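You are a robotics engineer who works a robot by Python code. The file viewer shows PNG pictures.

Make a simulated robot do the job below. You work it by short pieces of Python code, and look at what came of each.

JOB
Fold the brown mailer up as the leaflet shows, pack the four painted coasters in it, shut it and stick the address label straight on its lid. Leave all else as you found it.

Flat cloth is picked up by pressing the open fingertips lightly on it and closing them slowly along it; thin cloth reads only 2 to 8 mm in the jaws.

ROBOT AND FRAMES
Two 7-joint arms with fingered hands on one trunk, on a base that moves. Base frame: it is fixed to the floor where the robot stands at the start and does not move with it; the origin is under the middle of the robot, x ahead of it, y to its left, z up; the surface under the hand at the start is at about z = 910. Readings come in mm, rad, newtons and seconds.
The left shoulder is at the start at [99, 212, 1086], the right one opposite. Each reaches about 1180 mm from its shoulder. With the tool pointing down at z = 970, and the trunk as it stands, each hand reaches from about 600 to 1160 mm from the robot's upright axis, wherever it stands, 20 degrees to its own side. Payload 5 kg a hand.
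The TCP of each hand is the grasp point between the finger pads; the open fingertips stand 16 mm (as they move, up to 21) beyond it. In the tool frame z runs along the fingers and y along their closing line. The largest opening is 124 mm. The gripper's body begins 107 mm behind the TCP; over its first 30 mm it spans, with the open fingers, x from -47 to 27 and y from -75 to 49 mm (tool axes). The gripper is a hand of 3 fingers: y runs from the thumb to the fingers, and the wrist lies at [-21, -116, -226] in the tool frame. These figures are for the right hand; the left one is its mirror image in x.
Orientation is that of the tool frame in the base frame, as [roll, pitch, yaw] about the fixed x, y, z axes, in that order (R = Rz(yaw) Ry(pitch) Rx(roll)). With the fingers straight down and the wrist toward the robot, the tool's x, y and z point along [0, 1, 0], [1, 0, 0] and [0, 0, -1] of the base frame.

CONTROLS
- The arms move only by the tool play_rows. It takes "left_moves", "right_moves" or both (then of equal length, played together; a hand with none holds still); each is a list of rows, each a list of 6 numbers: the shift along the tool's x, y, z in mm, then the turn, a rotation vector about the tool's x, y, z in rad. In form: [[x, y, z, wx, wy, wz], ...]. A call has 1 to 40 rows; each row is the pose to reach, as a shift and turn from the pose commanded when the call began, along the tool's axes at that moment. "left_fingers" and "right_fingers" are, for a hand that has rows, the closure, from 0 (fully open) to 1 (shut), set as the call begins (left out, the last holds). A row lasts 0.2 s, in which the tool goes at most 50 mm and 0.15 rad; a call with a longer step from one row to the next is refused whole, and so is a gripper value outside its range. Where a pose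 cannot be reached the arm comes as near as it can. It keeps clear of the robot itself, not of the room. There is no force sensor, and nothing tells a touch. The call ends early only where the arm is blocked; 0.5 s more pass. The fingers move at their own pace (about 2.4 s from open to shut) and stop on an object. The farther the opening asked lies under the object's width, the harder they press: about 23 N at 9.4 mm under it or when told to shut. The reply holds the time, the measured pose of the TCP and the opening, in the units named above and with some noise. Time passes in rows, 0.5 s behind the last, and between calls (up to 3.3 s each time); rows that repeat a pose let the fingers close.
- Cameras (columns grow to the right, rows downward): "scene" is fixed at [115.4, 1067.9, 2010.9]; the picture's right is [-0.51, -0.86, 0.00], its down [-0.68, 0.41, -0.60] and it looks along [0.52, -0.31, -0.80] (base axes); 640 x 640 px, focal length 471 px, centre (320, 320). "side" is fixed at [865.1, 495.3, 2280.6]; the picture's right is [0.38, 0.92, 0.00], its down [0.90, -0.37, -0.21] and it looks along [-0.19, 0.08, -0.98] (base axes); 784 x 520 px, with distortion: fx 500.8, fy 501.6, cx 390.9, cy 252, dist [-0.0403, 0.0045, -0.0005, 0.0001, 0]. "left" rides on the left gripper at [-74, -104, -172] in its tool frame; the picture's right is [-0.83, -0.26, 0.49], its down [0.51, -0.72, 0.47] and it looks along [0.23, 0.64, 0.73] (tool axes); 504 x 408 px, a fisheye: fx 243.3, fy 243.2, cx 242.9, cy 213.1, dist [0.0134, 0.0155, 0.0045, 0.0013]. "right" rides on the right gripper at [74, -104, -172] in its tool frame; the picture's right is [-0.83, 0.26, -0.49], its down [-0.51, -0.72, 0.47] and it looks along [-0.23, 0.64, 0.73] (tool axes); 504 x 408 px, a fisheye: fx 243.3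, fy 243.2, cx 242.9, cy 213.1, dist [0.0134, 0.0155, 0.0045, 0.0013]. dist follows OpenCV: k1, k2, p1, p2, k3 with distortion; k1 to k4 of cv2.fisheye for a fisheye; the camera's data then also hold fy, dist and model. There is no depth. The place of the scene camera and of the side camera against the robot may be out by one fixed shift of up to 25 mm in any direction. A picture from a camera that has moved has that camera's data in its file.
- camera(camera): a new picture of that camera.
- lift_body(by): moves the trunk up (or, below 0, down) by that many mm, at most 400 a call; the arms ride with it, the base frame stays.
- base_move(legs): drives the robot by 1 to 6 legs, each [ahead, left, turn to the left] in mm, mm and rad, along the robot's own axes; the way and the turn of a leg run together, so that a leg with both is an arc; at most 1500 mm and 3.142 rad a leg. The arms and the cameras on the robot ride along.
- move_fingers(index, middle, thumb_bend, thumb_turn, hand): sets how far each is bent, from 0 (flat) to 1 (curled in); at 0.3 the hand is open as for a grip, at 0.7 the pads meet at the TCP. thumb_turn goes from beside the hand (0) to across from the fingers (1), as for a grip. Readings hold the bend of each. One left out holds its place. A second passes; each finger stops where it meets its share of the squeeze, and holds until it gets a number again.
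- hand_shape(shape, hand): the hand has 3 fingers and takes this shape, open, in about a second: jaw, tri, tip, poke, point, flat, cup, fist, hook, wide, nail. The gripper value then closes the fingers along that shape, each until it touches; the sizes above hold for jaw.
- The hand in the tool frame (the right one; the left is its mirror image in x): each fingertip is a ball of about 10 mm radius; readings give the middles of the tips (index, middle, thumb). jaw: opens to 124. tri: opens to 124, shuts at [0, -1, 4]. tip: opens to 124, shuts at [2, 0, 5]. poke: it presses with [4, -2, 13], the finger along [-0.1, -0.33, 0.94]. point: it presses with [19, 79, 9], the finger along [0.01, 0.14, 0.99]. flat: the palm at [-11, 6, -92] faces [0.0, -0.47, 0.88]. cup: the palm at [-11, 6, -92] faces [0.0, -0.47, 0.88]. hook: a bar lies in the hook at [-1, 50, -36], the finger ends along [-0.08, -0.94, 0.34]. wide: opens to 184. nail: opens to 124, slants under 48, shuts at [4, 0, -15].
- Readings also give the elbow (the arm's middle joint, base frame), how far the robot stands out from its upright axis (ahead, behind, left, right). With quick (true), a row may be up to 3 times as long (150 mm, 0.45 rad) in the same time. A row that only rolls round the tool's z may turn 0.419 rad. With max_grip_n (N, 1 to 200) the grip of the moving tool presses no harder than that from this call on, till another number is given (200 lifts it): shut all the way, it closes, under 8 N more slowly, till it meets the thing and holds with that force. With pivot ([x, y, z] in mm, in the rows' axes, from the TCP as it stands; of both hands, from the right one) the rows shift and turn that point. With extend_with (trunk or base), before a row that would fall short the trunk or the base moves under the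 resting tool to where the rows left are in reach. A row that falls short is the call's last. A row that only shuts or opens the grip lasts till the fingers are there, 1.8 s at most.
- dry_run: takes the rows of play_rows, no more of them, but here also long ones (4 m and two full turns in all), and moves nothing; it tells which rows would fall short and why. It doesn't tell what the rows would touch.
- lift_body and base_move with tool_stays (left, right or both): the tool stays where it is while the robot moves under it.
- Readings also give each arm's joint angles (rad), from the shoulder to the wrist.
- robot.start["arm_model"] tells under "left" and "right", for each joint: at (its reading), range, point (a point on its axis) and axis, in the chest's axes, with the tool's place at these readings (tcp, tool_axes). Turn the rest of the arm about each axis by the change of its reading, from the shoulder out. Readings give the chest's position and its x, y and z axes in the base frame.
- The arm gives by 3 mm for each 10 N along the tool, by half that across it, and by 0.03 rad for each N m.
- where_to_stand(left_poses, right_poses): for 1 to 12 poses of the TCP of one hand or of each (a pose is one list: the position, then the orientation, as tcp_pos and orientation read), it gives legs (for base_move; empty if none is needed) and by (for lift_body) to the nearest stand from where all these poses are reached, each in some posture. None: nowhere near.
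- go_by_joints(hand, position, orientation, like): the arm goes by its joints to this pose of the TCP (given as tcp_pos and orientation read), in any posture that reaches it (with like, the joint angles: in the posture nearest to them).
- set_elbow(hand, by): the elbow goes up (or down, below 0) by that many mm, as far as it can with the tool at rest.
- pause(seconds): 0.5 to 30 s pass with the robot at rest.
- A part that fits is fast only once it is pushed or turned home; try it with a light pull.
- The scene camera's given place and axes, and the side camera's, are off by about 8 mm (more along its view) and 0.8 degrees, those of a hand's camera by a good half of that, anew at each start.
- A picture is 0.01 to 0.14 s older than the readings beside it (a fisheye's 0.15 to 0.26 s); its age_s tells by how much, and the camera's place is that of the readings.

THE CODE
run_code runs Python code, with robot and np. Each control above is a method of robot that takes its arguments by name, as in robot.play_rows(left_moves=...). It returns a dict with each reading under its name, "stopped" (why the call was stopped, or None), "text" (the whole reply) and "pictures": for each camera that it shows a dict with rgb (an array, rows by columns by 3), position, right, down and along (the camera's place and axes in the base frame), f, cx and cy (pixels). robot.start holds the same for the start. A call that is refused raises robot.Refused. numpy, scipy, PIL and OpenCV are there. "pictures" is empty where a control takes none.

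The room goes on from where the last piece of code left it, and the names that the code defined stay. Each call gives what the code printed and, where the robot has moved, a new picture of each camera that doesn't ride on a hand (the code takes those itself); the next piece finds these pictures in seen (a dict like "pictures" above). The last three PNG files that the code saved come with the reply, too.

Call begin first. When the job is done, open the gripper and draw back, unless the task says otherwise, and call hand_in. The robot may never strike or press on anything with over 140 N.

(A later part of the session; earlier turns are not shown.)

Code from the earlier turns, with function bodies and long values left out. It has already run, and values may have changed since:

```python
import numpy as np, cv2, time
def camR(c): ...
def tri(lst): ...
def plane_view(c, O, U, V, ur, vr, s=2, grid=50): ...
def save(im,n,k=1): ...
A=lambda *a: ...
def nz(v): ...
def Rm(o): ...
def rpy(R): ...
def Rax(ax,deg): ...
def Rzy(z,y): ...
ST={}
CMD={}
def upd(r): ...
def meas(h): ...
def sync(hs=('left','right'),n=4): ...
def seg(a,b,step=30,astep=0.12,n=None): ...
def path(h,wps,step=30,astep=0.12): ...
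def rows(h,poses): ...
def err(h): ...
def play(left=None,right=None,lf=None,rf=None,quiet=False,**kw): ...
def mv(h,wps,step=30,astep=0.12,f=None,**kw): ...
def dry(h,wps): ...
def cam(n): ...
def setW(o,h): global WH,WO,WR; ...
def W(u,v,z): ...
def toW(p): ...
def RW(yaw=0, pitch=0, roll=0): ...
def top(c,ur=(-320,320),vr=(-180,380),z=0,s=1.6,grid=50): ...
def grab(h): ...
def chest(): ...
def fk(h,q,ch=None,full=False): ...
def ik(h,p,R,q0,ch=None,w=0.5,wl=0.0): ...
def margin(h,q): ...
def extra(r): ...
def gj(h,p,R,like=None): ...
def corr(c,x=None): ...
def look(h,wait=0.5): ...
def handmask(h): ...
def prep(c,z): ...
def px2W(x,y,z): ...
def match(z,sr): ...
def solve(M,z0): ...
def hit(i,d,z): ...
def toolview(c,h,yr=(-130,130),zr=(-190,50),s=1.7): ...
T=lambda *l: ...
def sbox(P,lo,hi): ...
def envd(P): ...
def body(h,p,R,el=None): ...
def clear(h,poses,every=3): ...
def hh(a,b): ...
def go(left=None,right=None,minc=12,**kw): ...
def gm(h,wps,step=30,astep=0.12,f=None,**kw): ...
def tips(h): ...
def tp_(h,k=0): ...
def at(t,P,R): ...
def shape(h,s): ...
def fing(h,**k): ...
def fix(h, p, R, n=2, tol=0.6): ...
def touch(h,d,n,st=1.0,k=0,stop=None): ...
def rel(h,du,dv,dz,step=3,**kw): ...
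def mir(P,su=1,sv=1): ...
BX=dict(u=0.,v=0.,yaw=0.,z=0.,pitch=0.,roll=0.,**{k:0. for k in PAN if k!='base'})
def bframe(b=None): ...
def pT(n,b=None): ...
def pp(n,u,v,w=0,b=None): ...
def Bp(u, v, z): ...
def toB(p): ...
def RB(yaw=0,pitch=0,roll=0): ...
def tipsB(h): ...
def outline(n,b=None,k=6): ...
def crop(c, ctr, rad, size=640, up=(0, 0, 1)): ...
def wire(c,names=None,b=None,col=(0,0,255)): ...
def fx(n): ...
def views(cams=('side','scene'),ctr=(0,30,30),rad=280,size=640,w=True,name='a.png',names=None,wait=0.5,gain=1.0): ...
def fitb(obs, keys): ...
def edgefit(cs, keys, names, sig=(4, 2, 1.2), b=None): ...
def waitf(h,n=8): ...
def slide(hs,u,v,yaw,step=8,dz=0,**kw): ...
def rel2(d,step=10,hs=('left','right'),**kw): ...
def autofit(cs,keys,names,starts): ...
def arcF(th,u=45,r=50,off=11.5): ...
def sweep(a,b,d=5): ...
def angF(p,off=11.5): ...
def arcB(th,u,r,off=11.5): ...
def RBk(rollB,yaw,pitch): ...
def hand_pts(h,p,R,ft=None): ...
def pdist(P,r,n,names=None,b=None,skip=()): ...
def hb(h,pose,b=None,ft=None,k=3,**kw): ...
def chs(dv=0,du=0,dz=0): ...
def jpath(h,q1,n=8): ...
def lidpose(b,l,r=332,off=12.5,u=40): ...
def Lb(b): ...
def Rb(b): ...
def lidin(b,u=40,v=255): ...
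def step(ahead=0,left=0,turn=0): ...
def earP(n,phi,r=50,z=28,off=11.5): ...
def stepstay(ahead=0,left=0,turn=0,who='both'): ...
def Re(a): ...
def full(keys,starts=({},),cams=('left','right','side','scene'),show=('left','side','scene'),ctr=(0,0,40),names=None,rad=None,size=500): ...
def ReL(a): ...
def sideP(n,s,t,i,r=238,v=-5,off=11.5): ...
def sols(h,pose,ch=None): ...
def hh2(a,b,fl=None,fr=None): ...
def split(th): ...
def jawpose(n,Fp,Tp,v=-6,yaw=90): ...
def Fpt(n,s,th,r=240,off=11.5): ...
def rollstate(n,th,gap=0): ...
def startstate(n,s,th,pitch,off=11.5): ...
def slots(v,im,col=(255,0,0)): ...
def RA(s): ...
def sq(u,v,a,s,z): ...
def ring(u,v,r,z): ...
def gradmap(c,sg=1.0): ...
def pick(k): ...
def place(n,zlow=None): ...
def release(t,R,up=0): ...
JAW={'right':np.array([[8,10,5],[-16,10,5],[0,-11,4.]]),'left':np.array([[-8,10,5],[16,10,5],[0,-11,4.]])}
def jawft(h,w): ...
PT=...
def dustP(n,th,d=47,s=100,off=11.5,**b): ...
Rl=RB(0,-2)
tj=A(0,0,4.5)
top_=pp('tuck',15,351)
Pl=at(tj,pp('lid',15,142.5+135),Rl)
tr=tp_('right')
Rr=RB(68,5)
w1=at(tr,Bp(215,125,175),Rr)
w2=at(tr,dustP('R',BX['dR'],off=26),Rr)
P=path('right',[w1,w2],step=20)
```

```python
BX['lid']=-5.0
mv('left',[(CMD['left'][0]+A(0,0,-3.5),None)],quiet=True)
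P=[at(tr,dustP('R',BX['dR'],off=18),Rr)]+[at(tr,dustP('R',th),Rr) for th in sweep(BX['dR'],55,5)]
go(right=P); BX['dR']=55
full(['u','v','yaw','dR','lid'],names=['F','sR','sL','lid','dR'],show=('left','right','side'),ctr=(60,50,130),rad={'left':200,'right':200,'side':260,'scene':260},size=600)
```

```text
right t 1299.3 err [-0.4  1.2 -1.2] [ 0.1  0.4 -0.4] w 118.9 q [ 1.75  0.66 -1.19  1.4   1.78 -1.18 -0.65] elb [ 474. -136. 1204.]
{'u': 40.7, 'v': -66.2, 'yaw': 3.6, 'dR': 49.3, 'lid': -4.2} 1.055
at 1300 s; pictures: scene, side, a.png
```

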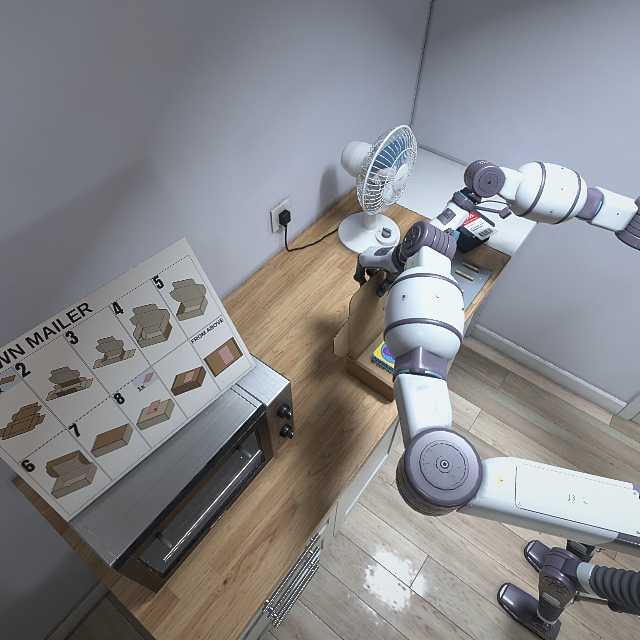

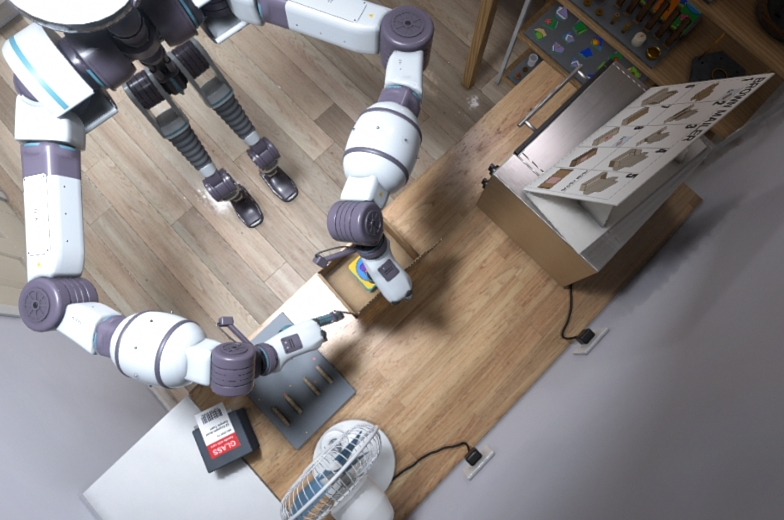

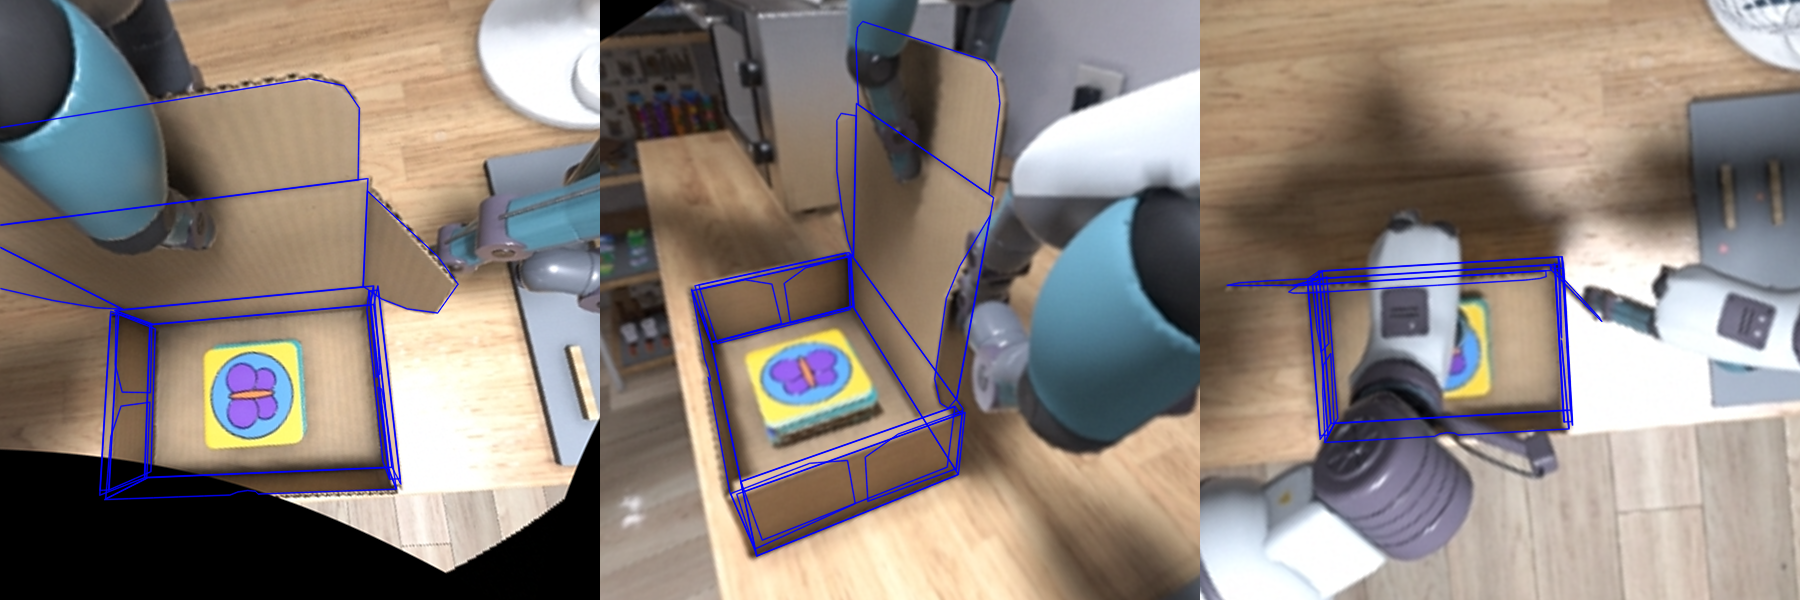

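```python
mv('left',[(CMD['left'][0]+A(0,0,-1),None)],quiet=True)
P=[at(tr,dustP('R',th),Rr) for th in sweep(56,100,5)]
go(right=P); BX['dR']=98
full(['u','v','yaw','dR','lid','tuck','F'],names=['F','sR','sL','lid','dR','tuck'],show=('left','right','side'),ctr=(60,50,130),rad={'left':200,'right':200,'side':260,'scene':260},size=600)
print(tipsB('right'),toB(dustP('R',BX['dR'])))
```

```text
right t 1302.9 err [-2.3  0.5 -0.8] [-0.2  0.2 -0. ] w 119.1 q [ 1.75  0.67 -1.21  1.49  1.75 -1.14 -0.57] elb [ 476. -136. 1208.]
{'u': 38.9, 'v': -69.2, 'yaw': 3.3, 'dR': 92.2, 'lid': -5.3, 'tuck': 2.8, 'F': 97.7} 1.051
[[108.7  36.2 171.3]
 [205.7  36.9 234.1]
 [147.3  19.3 200.6]] [114.20923674  36.99212052 173.54125877]
at 1303 s; pictures: scene, side, a.png
```

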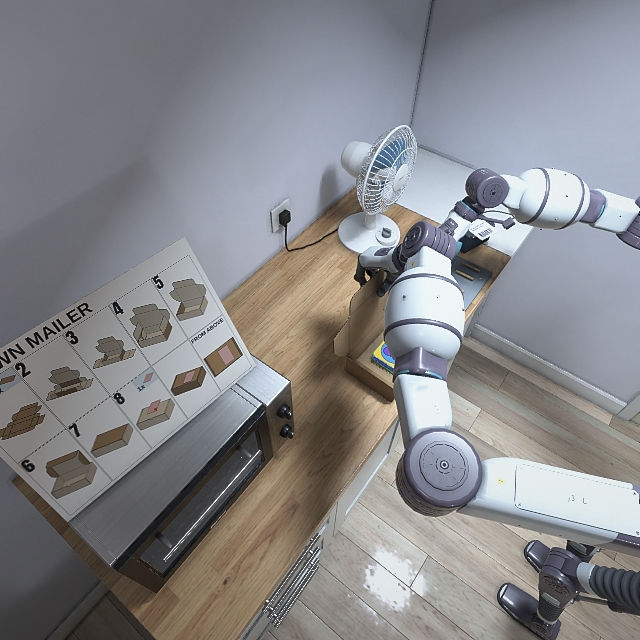

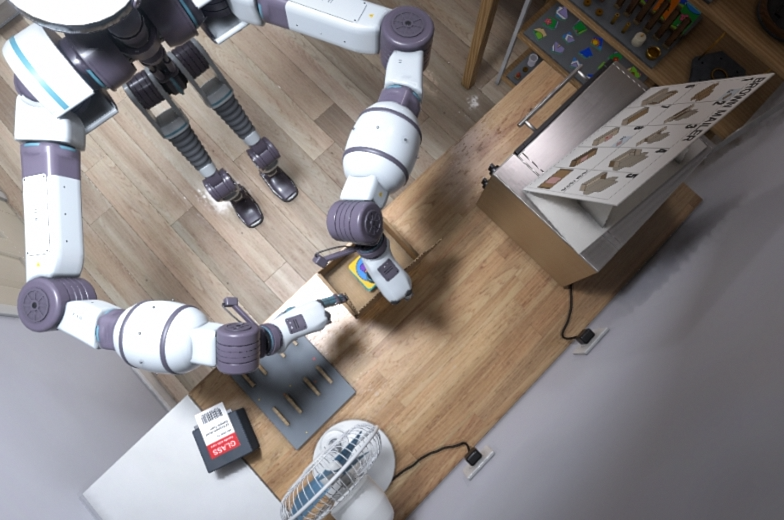

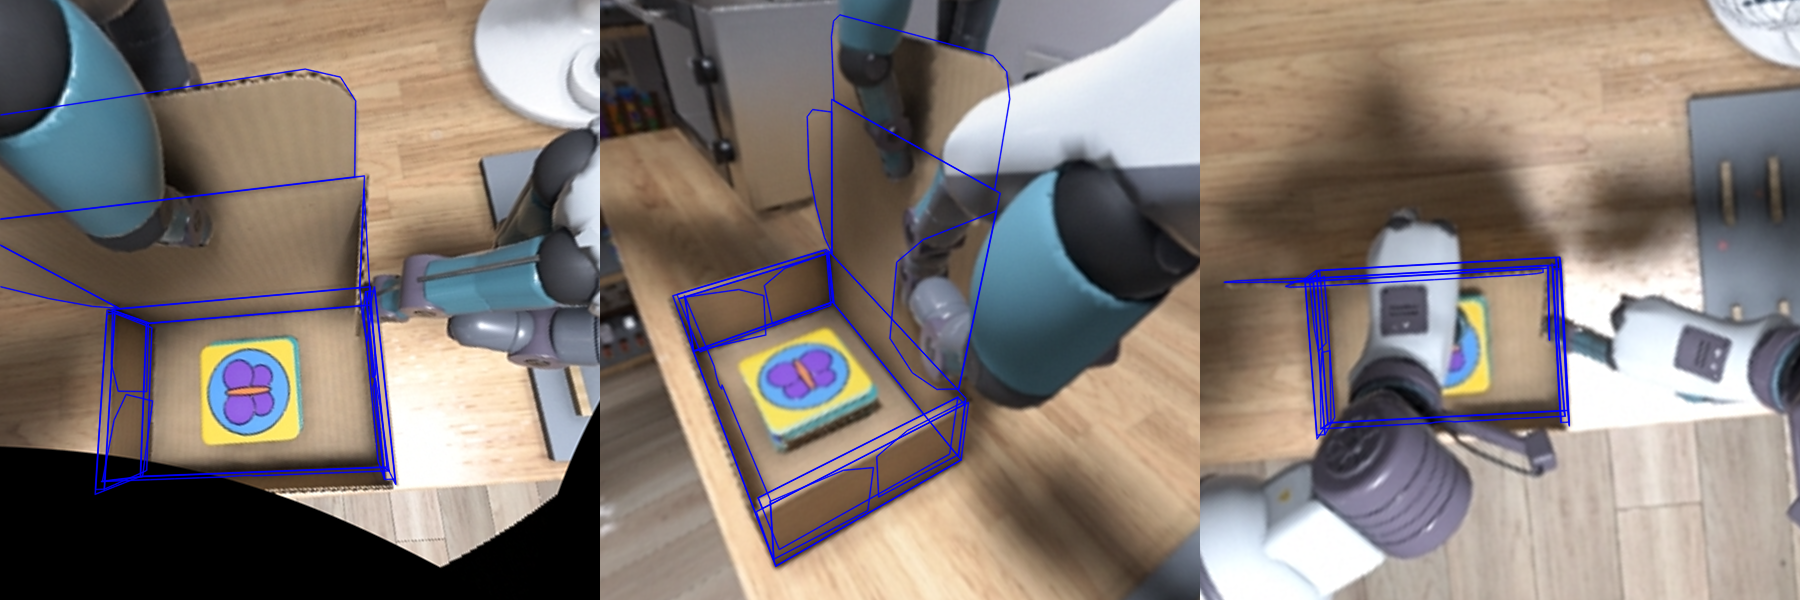

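```python
BX['F']=85.5
P=[at(tr,dustP('R',th),Rr) for th in sweep(95,55,8)]+[at(tr,dustP('R',55,off=45),Rr)]
go(right=P); BX['dR']=68
full(['u','v','yaw','dR','lid','tuck','F','B'],starts=({},{'dR':60},{'dR':76}),names=['F','sR','sL','lid','dR','tuck'],show=('left','right','side'),ctr=(60,50,130),rad={'left':200,'right':200,'side':260,'scene':260},size=600)
```

```text
right t 1305.4 err [-1.2 -0.1 -0.4] [0.2 0.4 0.2] w 0.0 q [ 1.74  0.67 -1.16  1.34  1.81 -1.21 -0.72] elb [ 472. -138. 1205.]
{'u': 39.2, 'v': -69.1, 'yaw': 2.9, 'dR': 64.6, 'lid': -4.6, 'tuck': 8.4, 'F': 90.2, 'B': 88.1} 1.064
at 1306 s; pictures: scene, side, a.png
```

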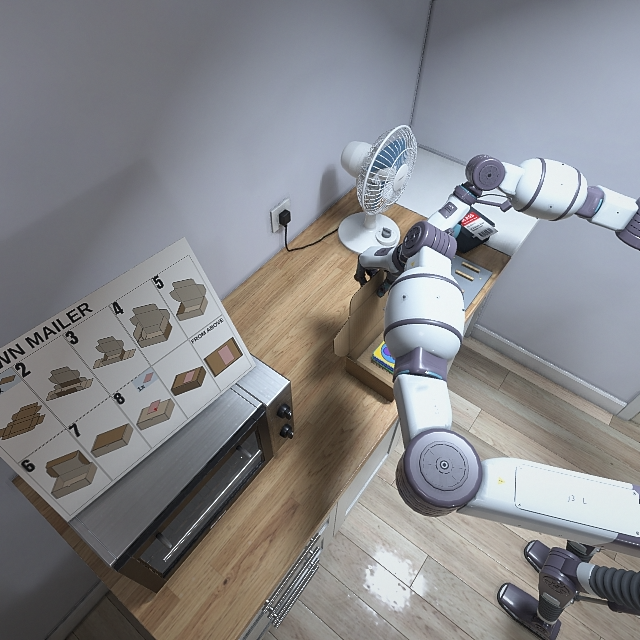

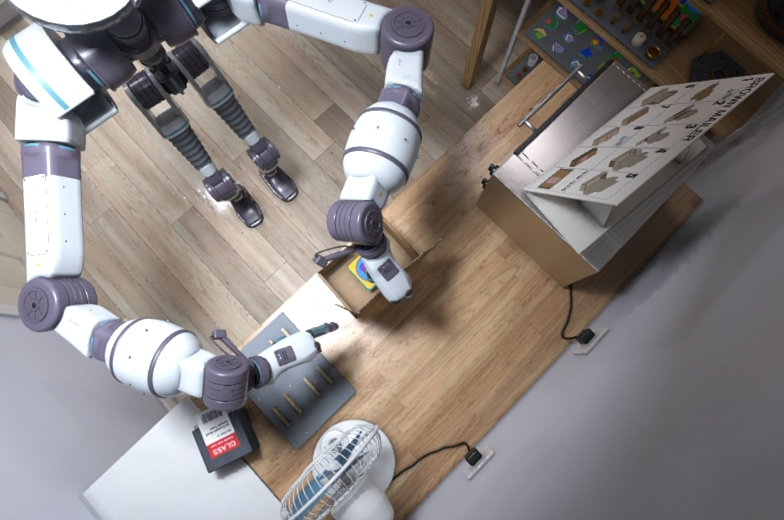

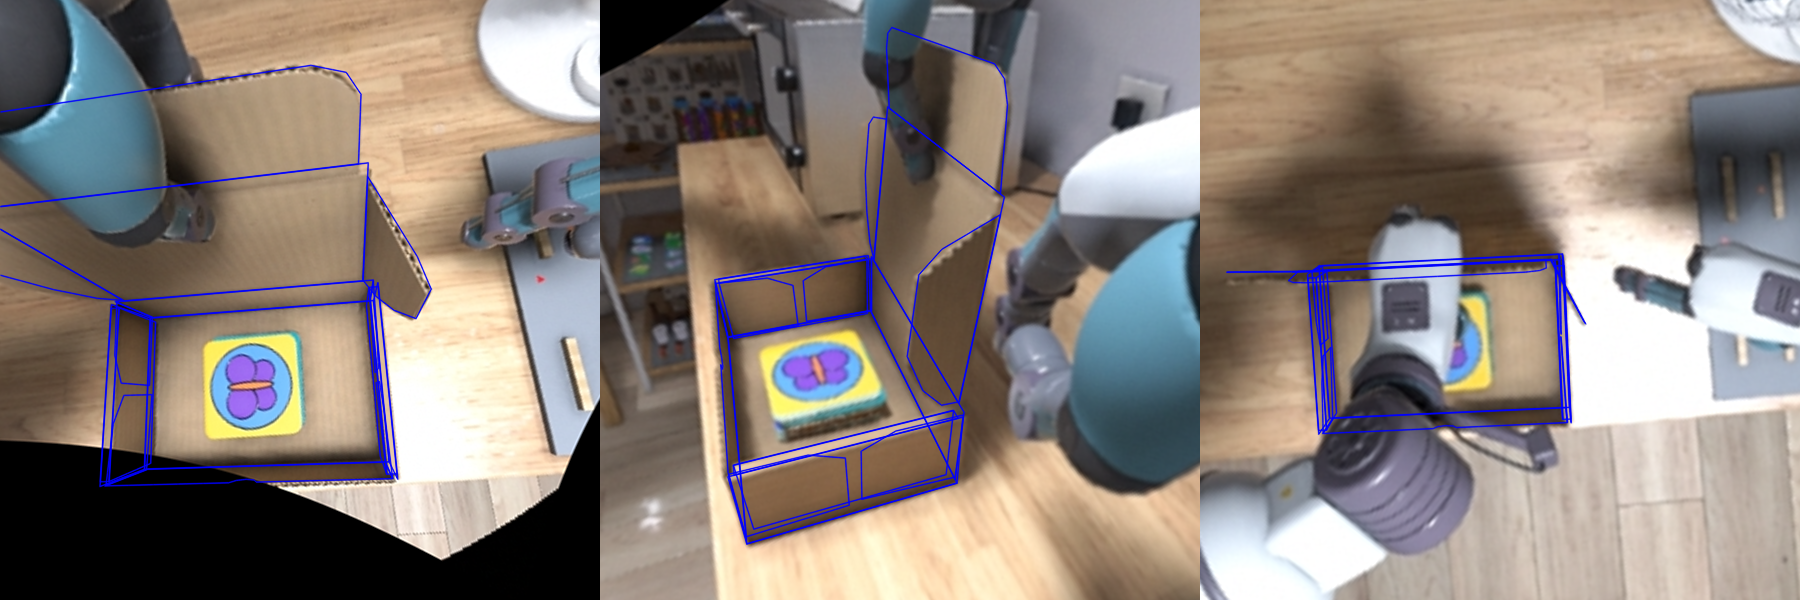

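```python
gm('right',[at(tr,Bp(250,30,230),RB(50,5))],quiet=True)
mv('left',[(CMD['left'][0]+A(0,0,3.5),None)],quiet=True)
play(lf=1-50/124,quiet=True); waitf('left',3)
gm('left',[(CMD['left'][0]+A(0,0,115),None)],step=15,quiet=True)
gm('left',[(Bp(-130,20,330),RB(-15,5)),(Bp(-190,-60,290),RB(-30,8))],quiet=True)
shape('left','point'); shape('right','jaw'); waitf('right')
Rj=RB(0,-2)
gm('right',[(Bp(150,20,335),RB(20,3)),at(tj,pp('tuck',-15,351)+A(0,0,35),Rj)],f=1-50/124,max_grip_n=200); waitf('right')
BX.update(F=86,tuck=3)
full(['u','v','yaw','dR','dL','lid','tuck','B'],names=['F','sR','sL','lid','dR','dL','tuck'],show=('left','right','scene'),ctr=(0,50,150),rad={'left':220,'right':200,'side':260,'scene':260},size=600)
```

```text
right t 1322.2 err [-0.2  1.7  0.3] [ 0.2  0.1 -0.3] w 48.6 q [ 2.11  0.18 -1.38  1.3   1.11 -1.5   1.04] elb [ 494.   96. 1348.]
{'u': 39.6, 'v': -67.7, 'yaw': 3.7, 'dR': 68.0, 'dL': -0.1, 'lid': -3.6, 'tuck': 3.2, 'B': 89.1} 1.181
at 1323 s; pictures: scene, side, a.png
```

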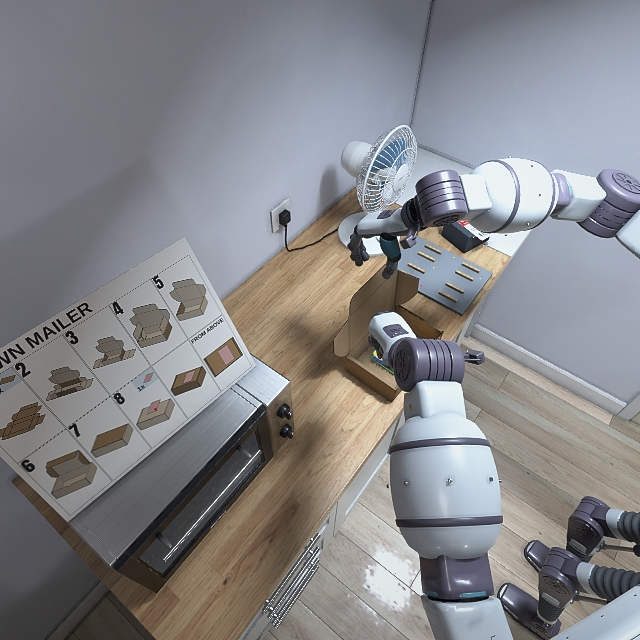

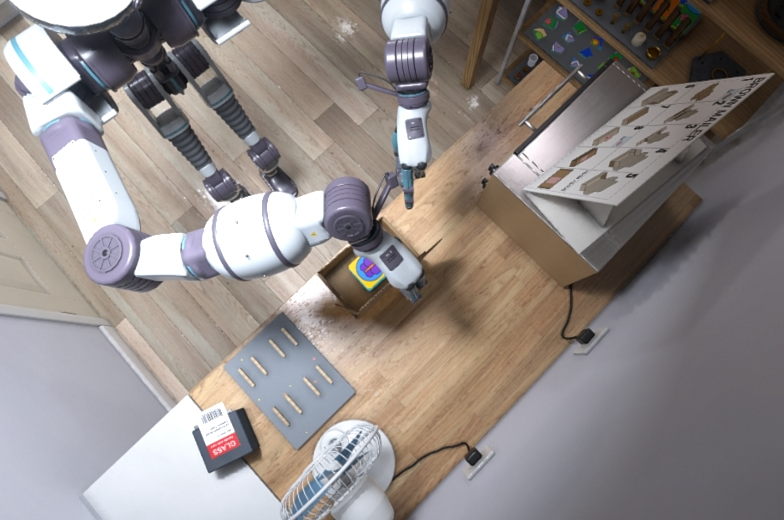

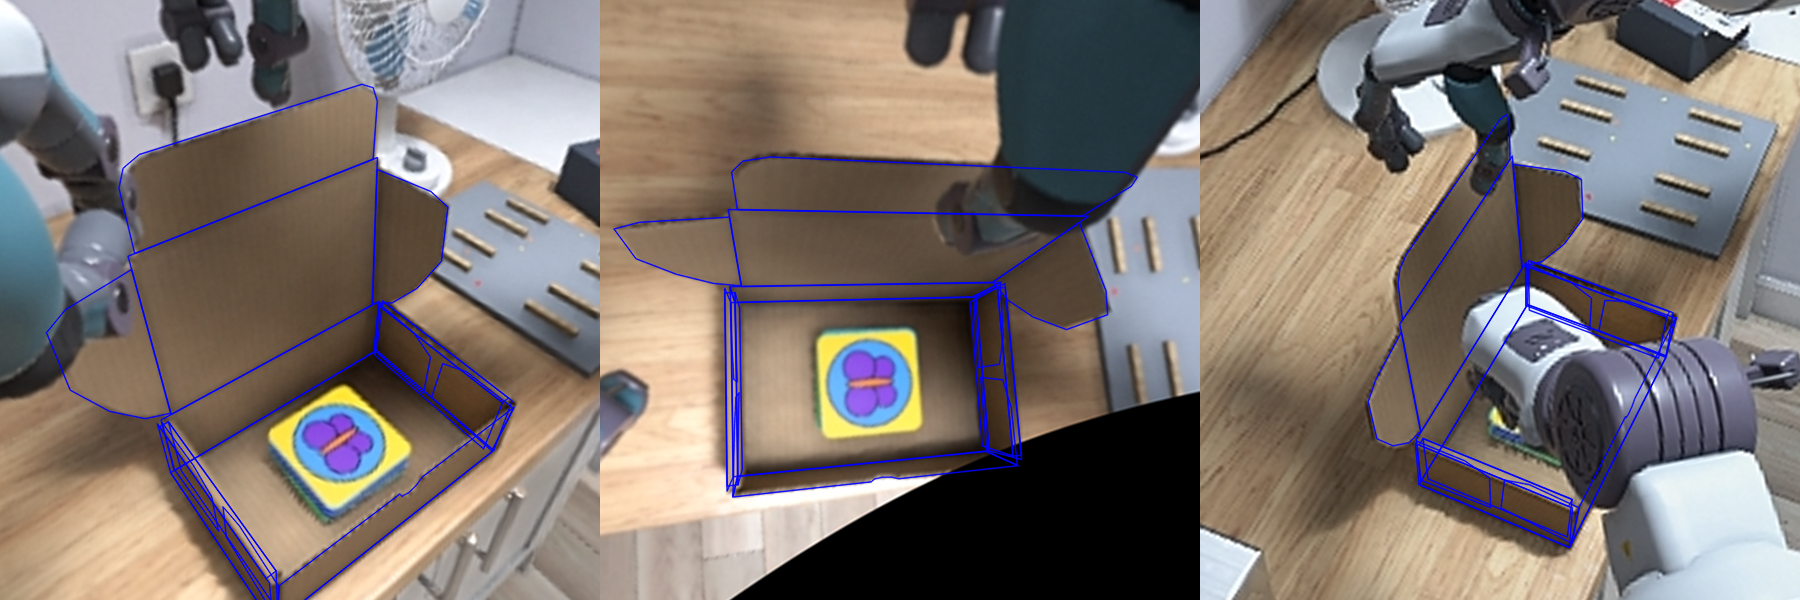

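```python
Pr=at(tj,pp('lid',-10,142.5+135),Rj)
gm('right',[Pr],step=10,quiet=True); print(fix('right',*Pr).round(1))
play(rf=1.0,max_grip_n=25); waitf('right',3); print(ST['right_gripper_width'],tipsB('right'),toB(pp('lid',-10,142.5+135)))
tl=tp_('left'); print(tl)
for yaw in (-35,-45,-55,-65):
  for nm,Pt in (('pre',Bp(-200,120,175)),(0,dustP('L',0,off=26)),(50,dustP('L',50)),(100,dustP('L',100))):
    Pl=at(tl,Pt,RB(yaw,5))
    print(yaw,nm,hb('left',Pl,{'dL':0 if nm=='pre' else nm},skip=('idx_tip',),k=2),hh(Pl,Pr),clear('left',[Pl]))
```

```text
[-0.1  0.  -0.4]
right t 1329.8 err [-0.1 -0.1 -0.8] [ 0.  -0.4 -0.2] w 1.1 q [ 1.99  0.23 -1.45  1.4   1.01 -1.42  1.12] elb [ 503.   75. 1293.]
1.0 [[-16.6  91.6 203.2]
 [  7.3  92.5 201.9]
 [-10.3  74.9 204.4]] [-10.          86.29346158 204.06631432]
[-19.3  78.   -0.2]
-35 pre [(39, 'dL', 'idx8'), (91, 'lid', 'idx8')] (152, 'cam', 'cam') ((34, 'oven', 'palm', 0), 0.0, 0.92)
-35 0 [(7, 'dL', 'thb_tip'), (42, 'lid', 'idx8')] (116, 'cam', 'cam') ((66, 'oven', 'cuff', 0), 0.0, 0.84)
-35 50 [(-1, 'dL', 'idx8'), (40, 'lid', 'idx8')] (111, 'palm', 'cam') ((97, 'knob', 'cuff', 0), 0.0, 0.68)
-35 100 [(2, 'dL', 'idx8'), (39, 'lid', 'idx8')] (85, 'palm', 'cam') ((130, 'knob', 'cuff', 0), 0.0, 0.6)
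-45 pre [(40, 'dL', 'idx8'), (91, 'lid', 'idx8')] (178, 'cam', 'cam') ((17, 'oven', 'palm', 0), 0.0, 0.98)
-45 0 [(8, 'dL', 'thb_tip'), (43, 'lid', 'idx8')] (138, 'cam', 'cam') ((41, 'oven', 'cuff', 0), 0.0, 0.95)
-45 50 [(0, 'dL', 'idx8'), (40, 'lid', 'idx8')] (118, 'palm', 'cam') ((75, 'knob', 'cuff', 0), 0.0, 0.78)
-45 100 [(2, 'dL', 'idx8'), (38, 'lid', 'idx8')] (90, 'palm', 'cam') ((105, 'knob', 'cuff', 0), 0.0, 0.7)
-55 pre [(40, 'dL', 'idx8'), (92, 'lid', 'idx8')] (189, 'palm', 'cam') ((7, 'oven', 'thumb', 0), 0.0, 0.86)
-55 0 [(11, 'dL', 'idx7'), (43, 'lid', 'idx8')] (151, 'knuckle', 'palm') ((22, 'oven', 'cuff', 0), 0.0, 0.92)
-55 50 [(0, 'dL', 'idx8'), (39, 'lid', 'idx8')] (125, 'palm', 'cam') ((58, 'oven', 'cuff', 0), 0.0, 0.9)
-55 100 [(2, 'dL', 'idx8'), (38, 'lid', 'idx8')] (95, 'palm', 'cam') ((84, 'knob', 'cuff', 0), 0.0, 0.81)
-65 pre [(40, 'dL', 'idx8'), (92, 'lid', 'idx8')] (194, 'knuckle', 'cam') ((-8, 'leaflet', 'wrist', 0), 0.0, 0.72)
-65 0 [(12, 'dL', 'idx8'), (43, 'lid', 'idx8')] (153, 'knuckle', 'palm') ((4, 'leaflet', 'wrist', 0), 0.0, 0.78)
-65 50 [(0, 'dL', 'idx8'), (39, 'lid', 'idx8')] (131, 'palm', 'cam') ((35, 'oven', 'cuff', 0), 0.0, 0.84)
-65 100 [(2, 'dL', 'idx8'), (37, 'lid', 'idx8')] (99, 'palm', 'cam') ((64, 'oven', 'cuff', 0), 0.0, 0.89)
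at 1331 s; pictures: scene, side
```

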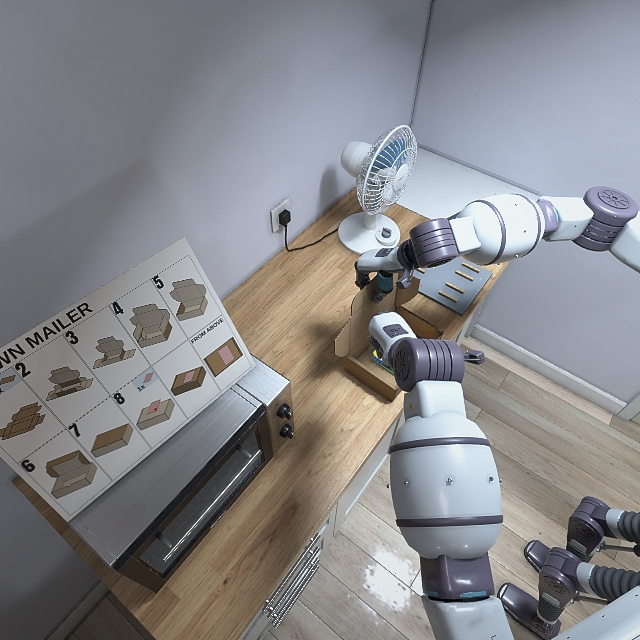

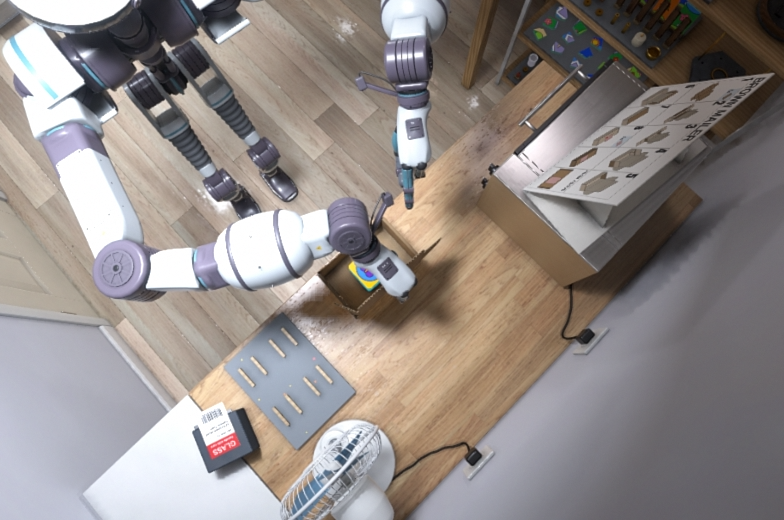

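```python
BX['lid']=-2.8
Rl=RB(-40,2)
w2=at(tl,dustP('L',0,off=24,s=104),Rl); w1=(w2[0]+A(0,0,75),Rl)
P=path('left',[w1,w2],step=18); print(min(hb('left',x,k=1) for x in P),clear('left',P))
go(left=P); fix('left',*w2)
mv('right',[(CMD['right'][0]+A(0,0,-3),None)],quiet=True)
P=[at(tl,dustP('L',0,off=17,s=104),Rl)]+[at(tl,dustP('L',th,s=104),RB(-40-th*0.12,2)) for th in sweep(0,55,5)]
go(left=P); BX['dL']=52
full(['u','v','yaw','dL','lid'],names=['F','sR','sL','lid','dL','dR'],show=('left','right','side'),ctr=(-60,50,130),rad={'left':200,'right':200,'side':260,'scene':260},size=600)
```

```text
[(10, 'dL', 'idx8')] ((63, 'oven', 'cuff', 12), 0.0, 0.55)
left t 1333.9 err [-1.6  0.8 -1.2] [ 0.1 -0.2  0.2] w 118.7 q [ 1.8   1.07 -1.3   1.61  1.56 -1.01 -0.11] elb [  45.  881. 1247.]
left t 1338.5 err [-1.2 -1.3  0.2] [-0.4  0.1  0. ] w 118.7 q [ 1.8   1.13 -1.3   1.72  1.65 -1.02 -0.2 ] elb [  18.  886. 1250.]
{'u': 40.3, 'v': -67.3, 'yaw': 4.0, 'dL': 54.4, 'lid': -1.4} 1.103
at 1339 s; pictures: scene, side, a.png
```

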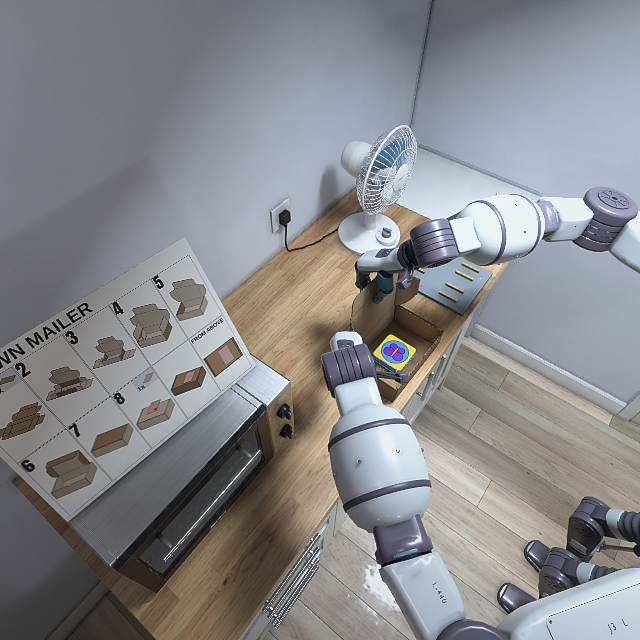

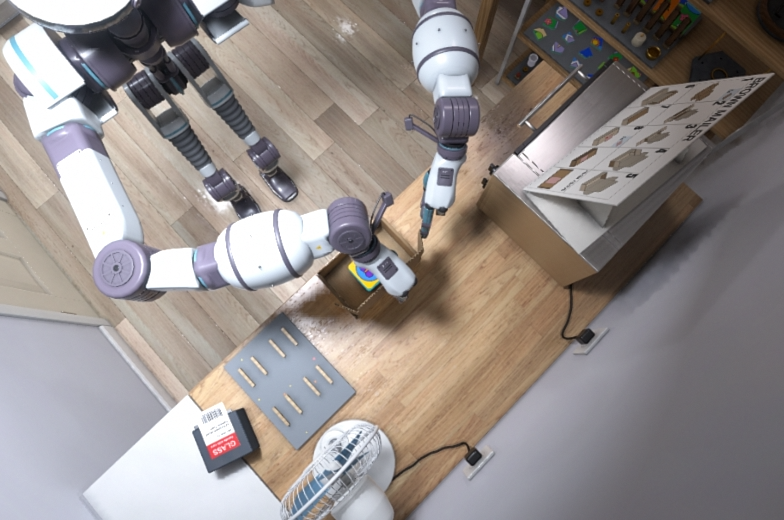

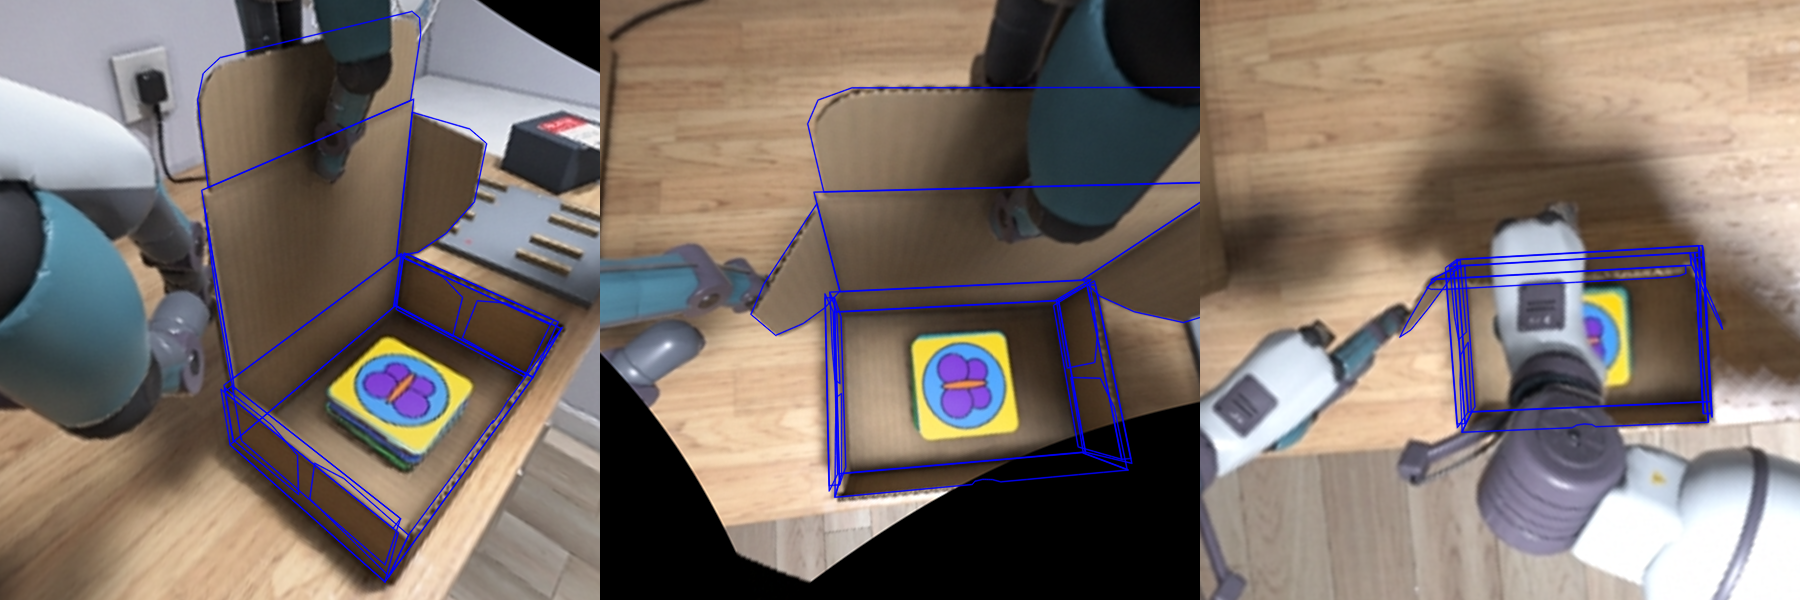

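```python
P=[at(tl,dustP('L',th,s=104),RB(-40-th*0.12,2)) for th in sweep(58,100,5)]
go(left=P); upd(robot.pause(seconds=0.5)); print(tipsB('left')[0])
P=[at(tl,dustP('L',th,s=104),RB(-40-th*0.12,2)) for th in sweep(95,58,8)]+[at(tl,dustP('L',58,off=35,s=104),RB(-44,2))]
go(left=P); BX['dL']=68
full(['u','v','yaw','dL','dR','lid'],starts=({},{'dL':60},{'dL':76}),names=['F','sR','sL','lid','dL','dR'],show=('left','right','side'),ctr=(-30,50,130),rad={'left':200,'right':200,'side':260,'scene':260},size=600)
```

```text
left t 1341.4 err [-0.4 -0.2  0.2] [-0.2 -0.2 -0.2] w 0.0 q [ 1.79  1.11 -1.28  1.74  1.67 -1.04 -0.26] elb [  26.  885. 1248.]
[-109.    30.9  174.8]
left t 1343.7 err [ 0.2 -1.2 -2.2] [-0.3  0.2 -0.3] w 118.9 q [ 1.78  1.14 -1.29  1.7   1.63 -1.02 -0.19] elb [  11.  889. 1249.]
{'u': 41.4, 'v': -68.6, 'yaw': 4.4, 'dL': 65.3, 'dR': 68.4, 'lid': -2.5} 1.124
at 1344 s; pictures: scene, side, a.png
```

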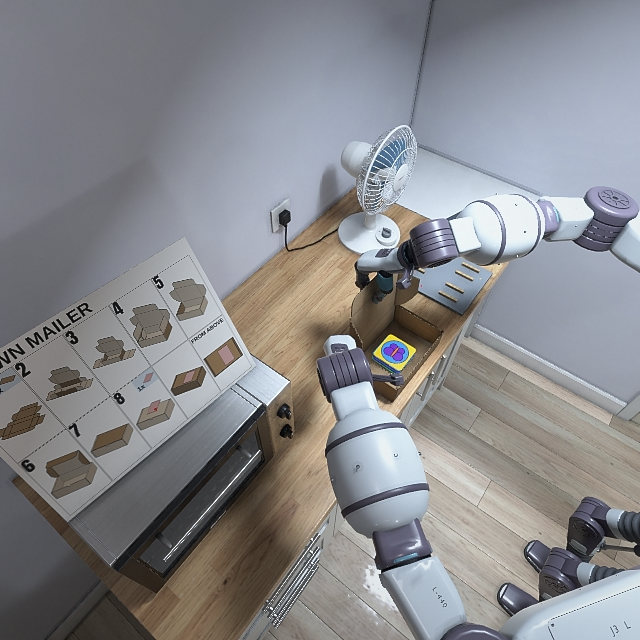

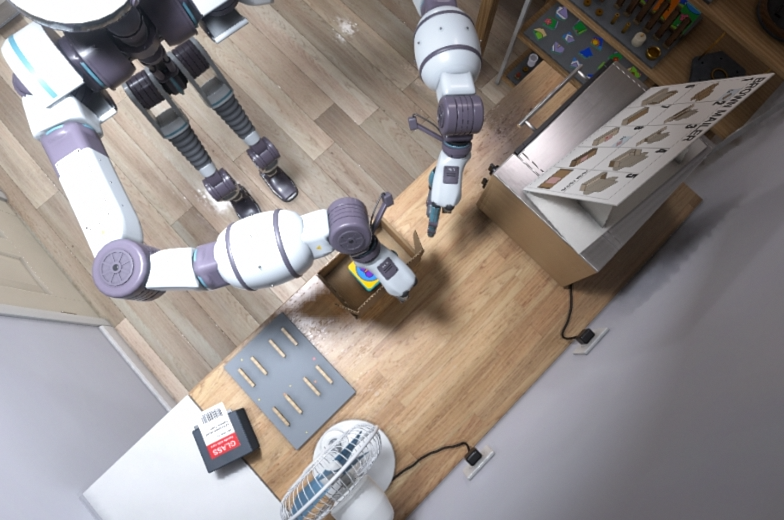

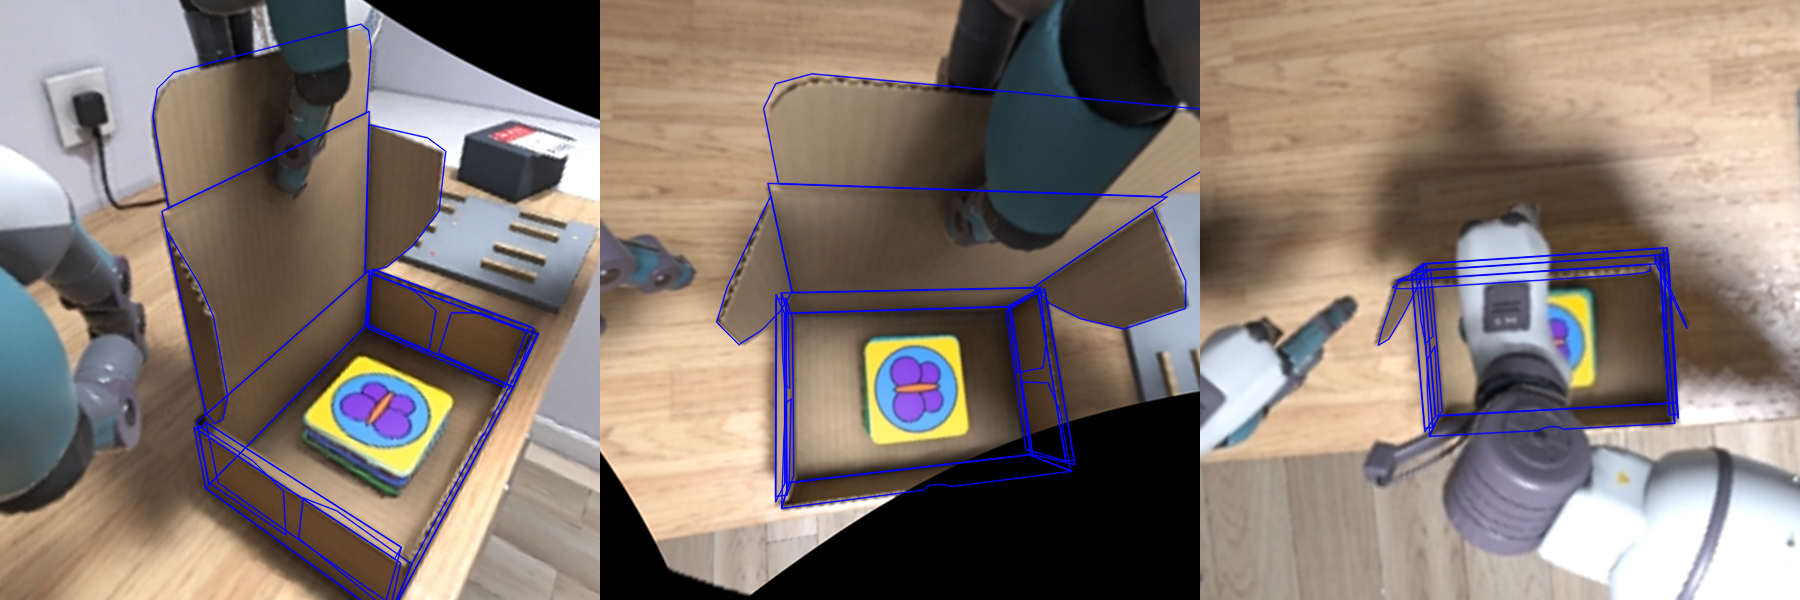

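```python
def tuckP(tau,u=20,d=52,off=11.5,**b): return pp('tuck',u,289+d,-off,dict(BX,tuck=tau,**b))
ftR=np.array([[19.4,77.4,-0.2],[-14.2,-8.8,-68.4],[23.1,37,-32.3]])
res=[]
q0=np.array(ST['left_joint angles'])
for s in (105,115):
 for yaw in (-25,-10,5):
  for pit in (55,65,75):
   for rz in (-60,-30,0,30,60):
    R_=RB(yaw,pit)@Rax([0,0,1],rz); Pl=at(tl,pp('lid',-40,142.5+s,12.5),R_)
    c1=min(hb('left',Pl,{'tuck':t},k=1,skip=('idx_tip','idx8'))[0] for t in (75,102))
    c2=clear('left',[Pl])
    c3=min(hh(Pl,at(ftR[0],tuckP(t,u=40),RB(25,0))) for t in (0,60,100))
    res.append((min(c1[0],c2[0][0]-10,c3[0]-10),s,yaw,pit,rz,c1,c2,c3))
res.sort(key=lambda x:-x[0])
for r in res[:14]: print(r)
for yaw,pit in ((25,0),(45,0),(70,0),(0,5)):
  for t in (0,30,60,100):
    Pr=at(ftR[0],tuckP(t,u=40),RB(yaw,pit)); print(yaw,pit,t,hb('right',Pr,{'tuck':t},ft=ftR,k=2,skip=('idx_tip',)),clear('right',[Pr]))
```

```text
(14, 105, -10, 75, -60, (14, 'tuck', 'idx5'), ((73, 'counter', 'cuff', 0), 0.0, 0.62), (105, 'cam', 'thumb'))
(13, 105, -25, 75, -60, (13, 'tuck', 'idx5'), ((80, 'counter', 'cuff', 0), 0.0, 0.49), (130, 'cam', 'thumb'))
(11, 105, 5, 75, 30, (11, 'tuck', 'idx5'), ((36, 'counter', 'cam', 0), 0.0, 0.55), (158, 'knuckle', 'knuckle'))
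(10, 105, 5, 75, -60, (10, 'F', 'cuff'), ((61, 'counter', 'wrist', 0), 0.0, 0.4), (101, 'cam', 'thumb'))
(6, 105, -25, 65, -30, (6, 'tuck', 'idx5'), ((71, 'counter', 'cuff', 0), 0.0, 0.25), (163, 'knuckle', 'knuckle'))
(6, 105, -25, 65, 0, (6, 'tuck', 'idx5'), ((51, 'counter', 'wrist', 0), 0.0, 0.61), (175, 'knuckle', 'knuckle'))
(6, 105, -10, 65, -30, (6, 'tuck', 'idx5'), ((74, 'counter', 'cuff', 0), 0.0, 0.52), (147, 'knuckle', 'knuckle'))
(6, 105, 5, 65, -30, (6, 'tuck', 'idx5'), ((70, 'counter', 'cuff', 0), 0.0, 0.43), (131, 'knuckle', 'knuckle'))
(6, 105, 5, 65, 0, (6, 'tuck', 'idx5'), ((71, 'counter', 'cuff', 0), 0.0, 0.51), (142, 'knuckle', 'knuckle'))
(5, 105, -25, 65, -60, (5, 'tuck', 'idx5'), ((115, 'counter', 'cuff', 0), 0.0, 0.45), (105, 'cam', 'thumb'))
(5, 105, -10, 65, -60, (5, 'tuck', 'idx5'), ((110, 'counter', 'cuff', 0), 0.0, 0.49), (77, 'cam', 'thumb'))
(5, 105, -10, 65, 0, (5, 'tuck', 'idx5'), ((65, 'counter', 'cuff', 0), 0.4, 0.52), (159, 'knuckle', 'knuckle'))
(5, 105, 5, 65, -60, (5, 'tuck', 'idx5'), ((102, 'counter', 'cuff', 0), 0.0, 0.14), (73, 'cam', 'thumb'))
(5, 115, -10, 75, -30, (5, 'tuck', 'idx5'), ((41, 'counter', 'cuff', 0), 0.0, 0.62), (152, 'knuckle', 'knuckle'))
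25 0 0 [(2, 'tuck', 'idx8'), (61, 'lid', 'idx8')] ((186, 'fan', 'knuckle', 0), 0.0, 0.74)
25 0 30 [(10, 'tuck', 'idx8'), (61, 'lid', 'idx8')] ((207, 'fan', 'knuckle', 0), 0.0, 0.72)
25 0 60 [(16, 'tuck', 'idx8'), (57, 'lid', 'idx8')] ((226, 'fan', 'knuckle', 0), 0.0, 0.73)
25 0 100 [(19, 'tuck', 'idx8'), (46, 'lid', 'idx8')] ((237, 'fan', 'knuckle', 0), 0.0, 0.67)
45 0 0 [(3, 'tuck', 'idx8'), (61, 'lid', 'idx8')] ((171, 'fan', 'knuckle', 0), 0.0, 0.76)
45 0 30 [(10, 'tuck', 'idx8'), (61, 'lid', 'idx8')] ((192, 'fan', 'knuckle', 0), 0.0, 0.76)
45 0 60 [(17, 'tuck', 'idx8'), (57, 'lid', 'idx8')] ((209, 'fan', 'knuckle', 0), 0.0, 0.78)
45 0 100 [(19, 'tuck', 'idx8'), (46, 'lid', 'idx8')] ((221, 'fan', 'knuckle', 0), 0.0, 0.8)
70 0 0 [(3, 'tuck', 'idx8'), (61, 'lid', 'idx8')] ((117, 'fan', 'wrist', 0), 0.0, 0.6)
70 0 30 [(11, 'tuck', 'idx8'), (61, 'lid', 'idx8')] ((142, 'fan', 'wrist', 0), 0.0, 0.61)
70 0 60 [(17, 'tuck', 'idx8'), (56, 'lid', 'idx8')] ((160, 'fan', 'wrist', 0), 0.0, 0.63)
70 0 100 [(19, 'tuck', 'idx8'), (45, 'lid', 'idx8')] ((169, 'fan', 'wrist', 0), 0.0, 0.68)
0 5 0 [(0, 'tuck', 'idx8'), (60, 'lid', 'idx8')] ((213, 'fan', 'knuckle', 0), 0.0, 0.56)
0 5 30 [(8, 'tuck', 'idx8'), (61, 'lid', 'idx8')] ((235, 'fan', 'knuckle', 0), 0.0, 0.53)
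0 5 60 [(15, 'tuck', 'idx8'), (58, 'lid', 'idx8')] ((254, 'fan', 'knuckle', 0), 0.0, 0.52)
0 5 100 [(20, 'tuck', 'idx8'), (48, 'lid', 'idx8')] ((266, 'fan', 'knuckle', 0), 0.0, 0.52)
at 1344 s; pictures: none, as the robot has not moved
```

```python
mv('right',[(CMD['right'][0]+A(0,0,3),None)],quiet=True)
play(rf=1-50/124,quiet=True); waitf('right',3)
gm('right',[(CMD['right'][0]+A(0,0,125),None)],step=15,quiet=True)
gm('right',[(Bp(70,50,345),RB(35,0))],quiet=True)
shape('right','point'); waitf('right'); tr=tp_('right')
RL=RB(-15,72)@Rax([0,0,1],-30)
w1=at(tl,Bp(-170,-50,200),RB(-35,20)); w2=at(tl,Bp(-70,-50,185),RB(-20,55)@Rax([0,0,1],-20)); w3=at(tl,pp('lid',-5,142.5+110,35),RL)
P=path('left',[w1,w2,w3],step=20); print(min(hb('left',x,k=1) for x in P),clear('left',P))
print([hh(at(tl,pp('lid',-5,142.5+110,12),RL),at(tr,tuckP(t,u=5),RB(40,0))) for t in (0,50,100)], hb('left',at(tl,pp('lid',-5,142.5+110,12),RL),{'tuck':101},skip=('idx_tip','idx8')))
go(left=P); fix('left',*w3)
BX['tuck']=3
full(['u','v','yaw','dL','dR','lid','tuck'],names=['F','sR','sL','lid','dL','dR','tuck'],show=('left','right','scene'),ctr=(0,50,150),rad={'left':200,'right':200,'side':260,'scene':260},size=600)
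```

```text
[(19, 'F', 'thb2')] ((64, 'counter', 'cuff', 21), 0.0, 0.13)
[(187, 'knuckle', 'thumb'), (166, 'knuckle', 'knuckle'), (125, 'knuckle', 'knuckle')] [(8, 'tuck', 'idx5'), (13, 'F', 'palm'), (29, 'lid', 'idx7')]
left t 1358.7 err [-0.9 -4.  -0.8] [-0.5  0.3 -0.5] w 118.9 q [ 1.09  0.71 -1.18  1.98 -0.93 -1.26  2.14] elb [ 75. 767. 994.]
{'u': 40.4, 'v': -66.6, 'yaw': 4.1, 'dL': 66.6, 'dR': 64.7, 'lid': -2.0, 'tuck': 0.3} 1.106
at 1360 s; pictures: scene, side, a.png
```

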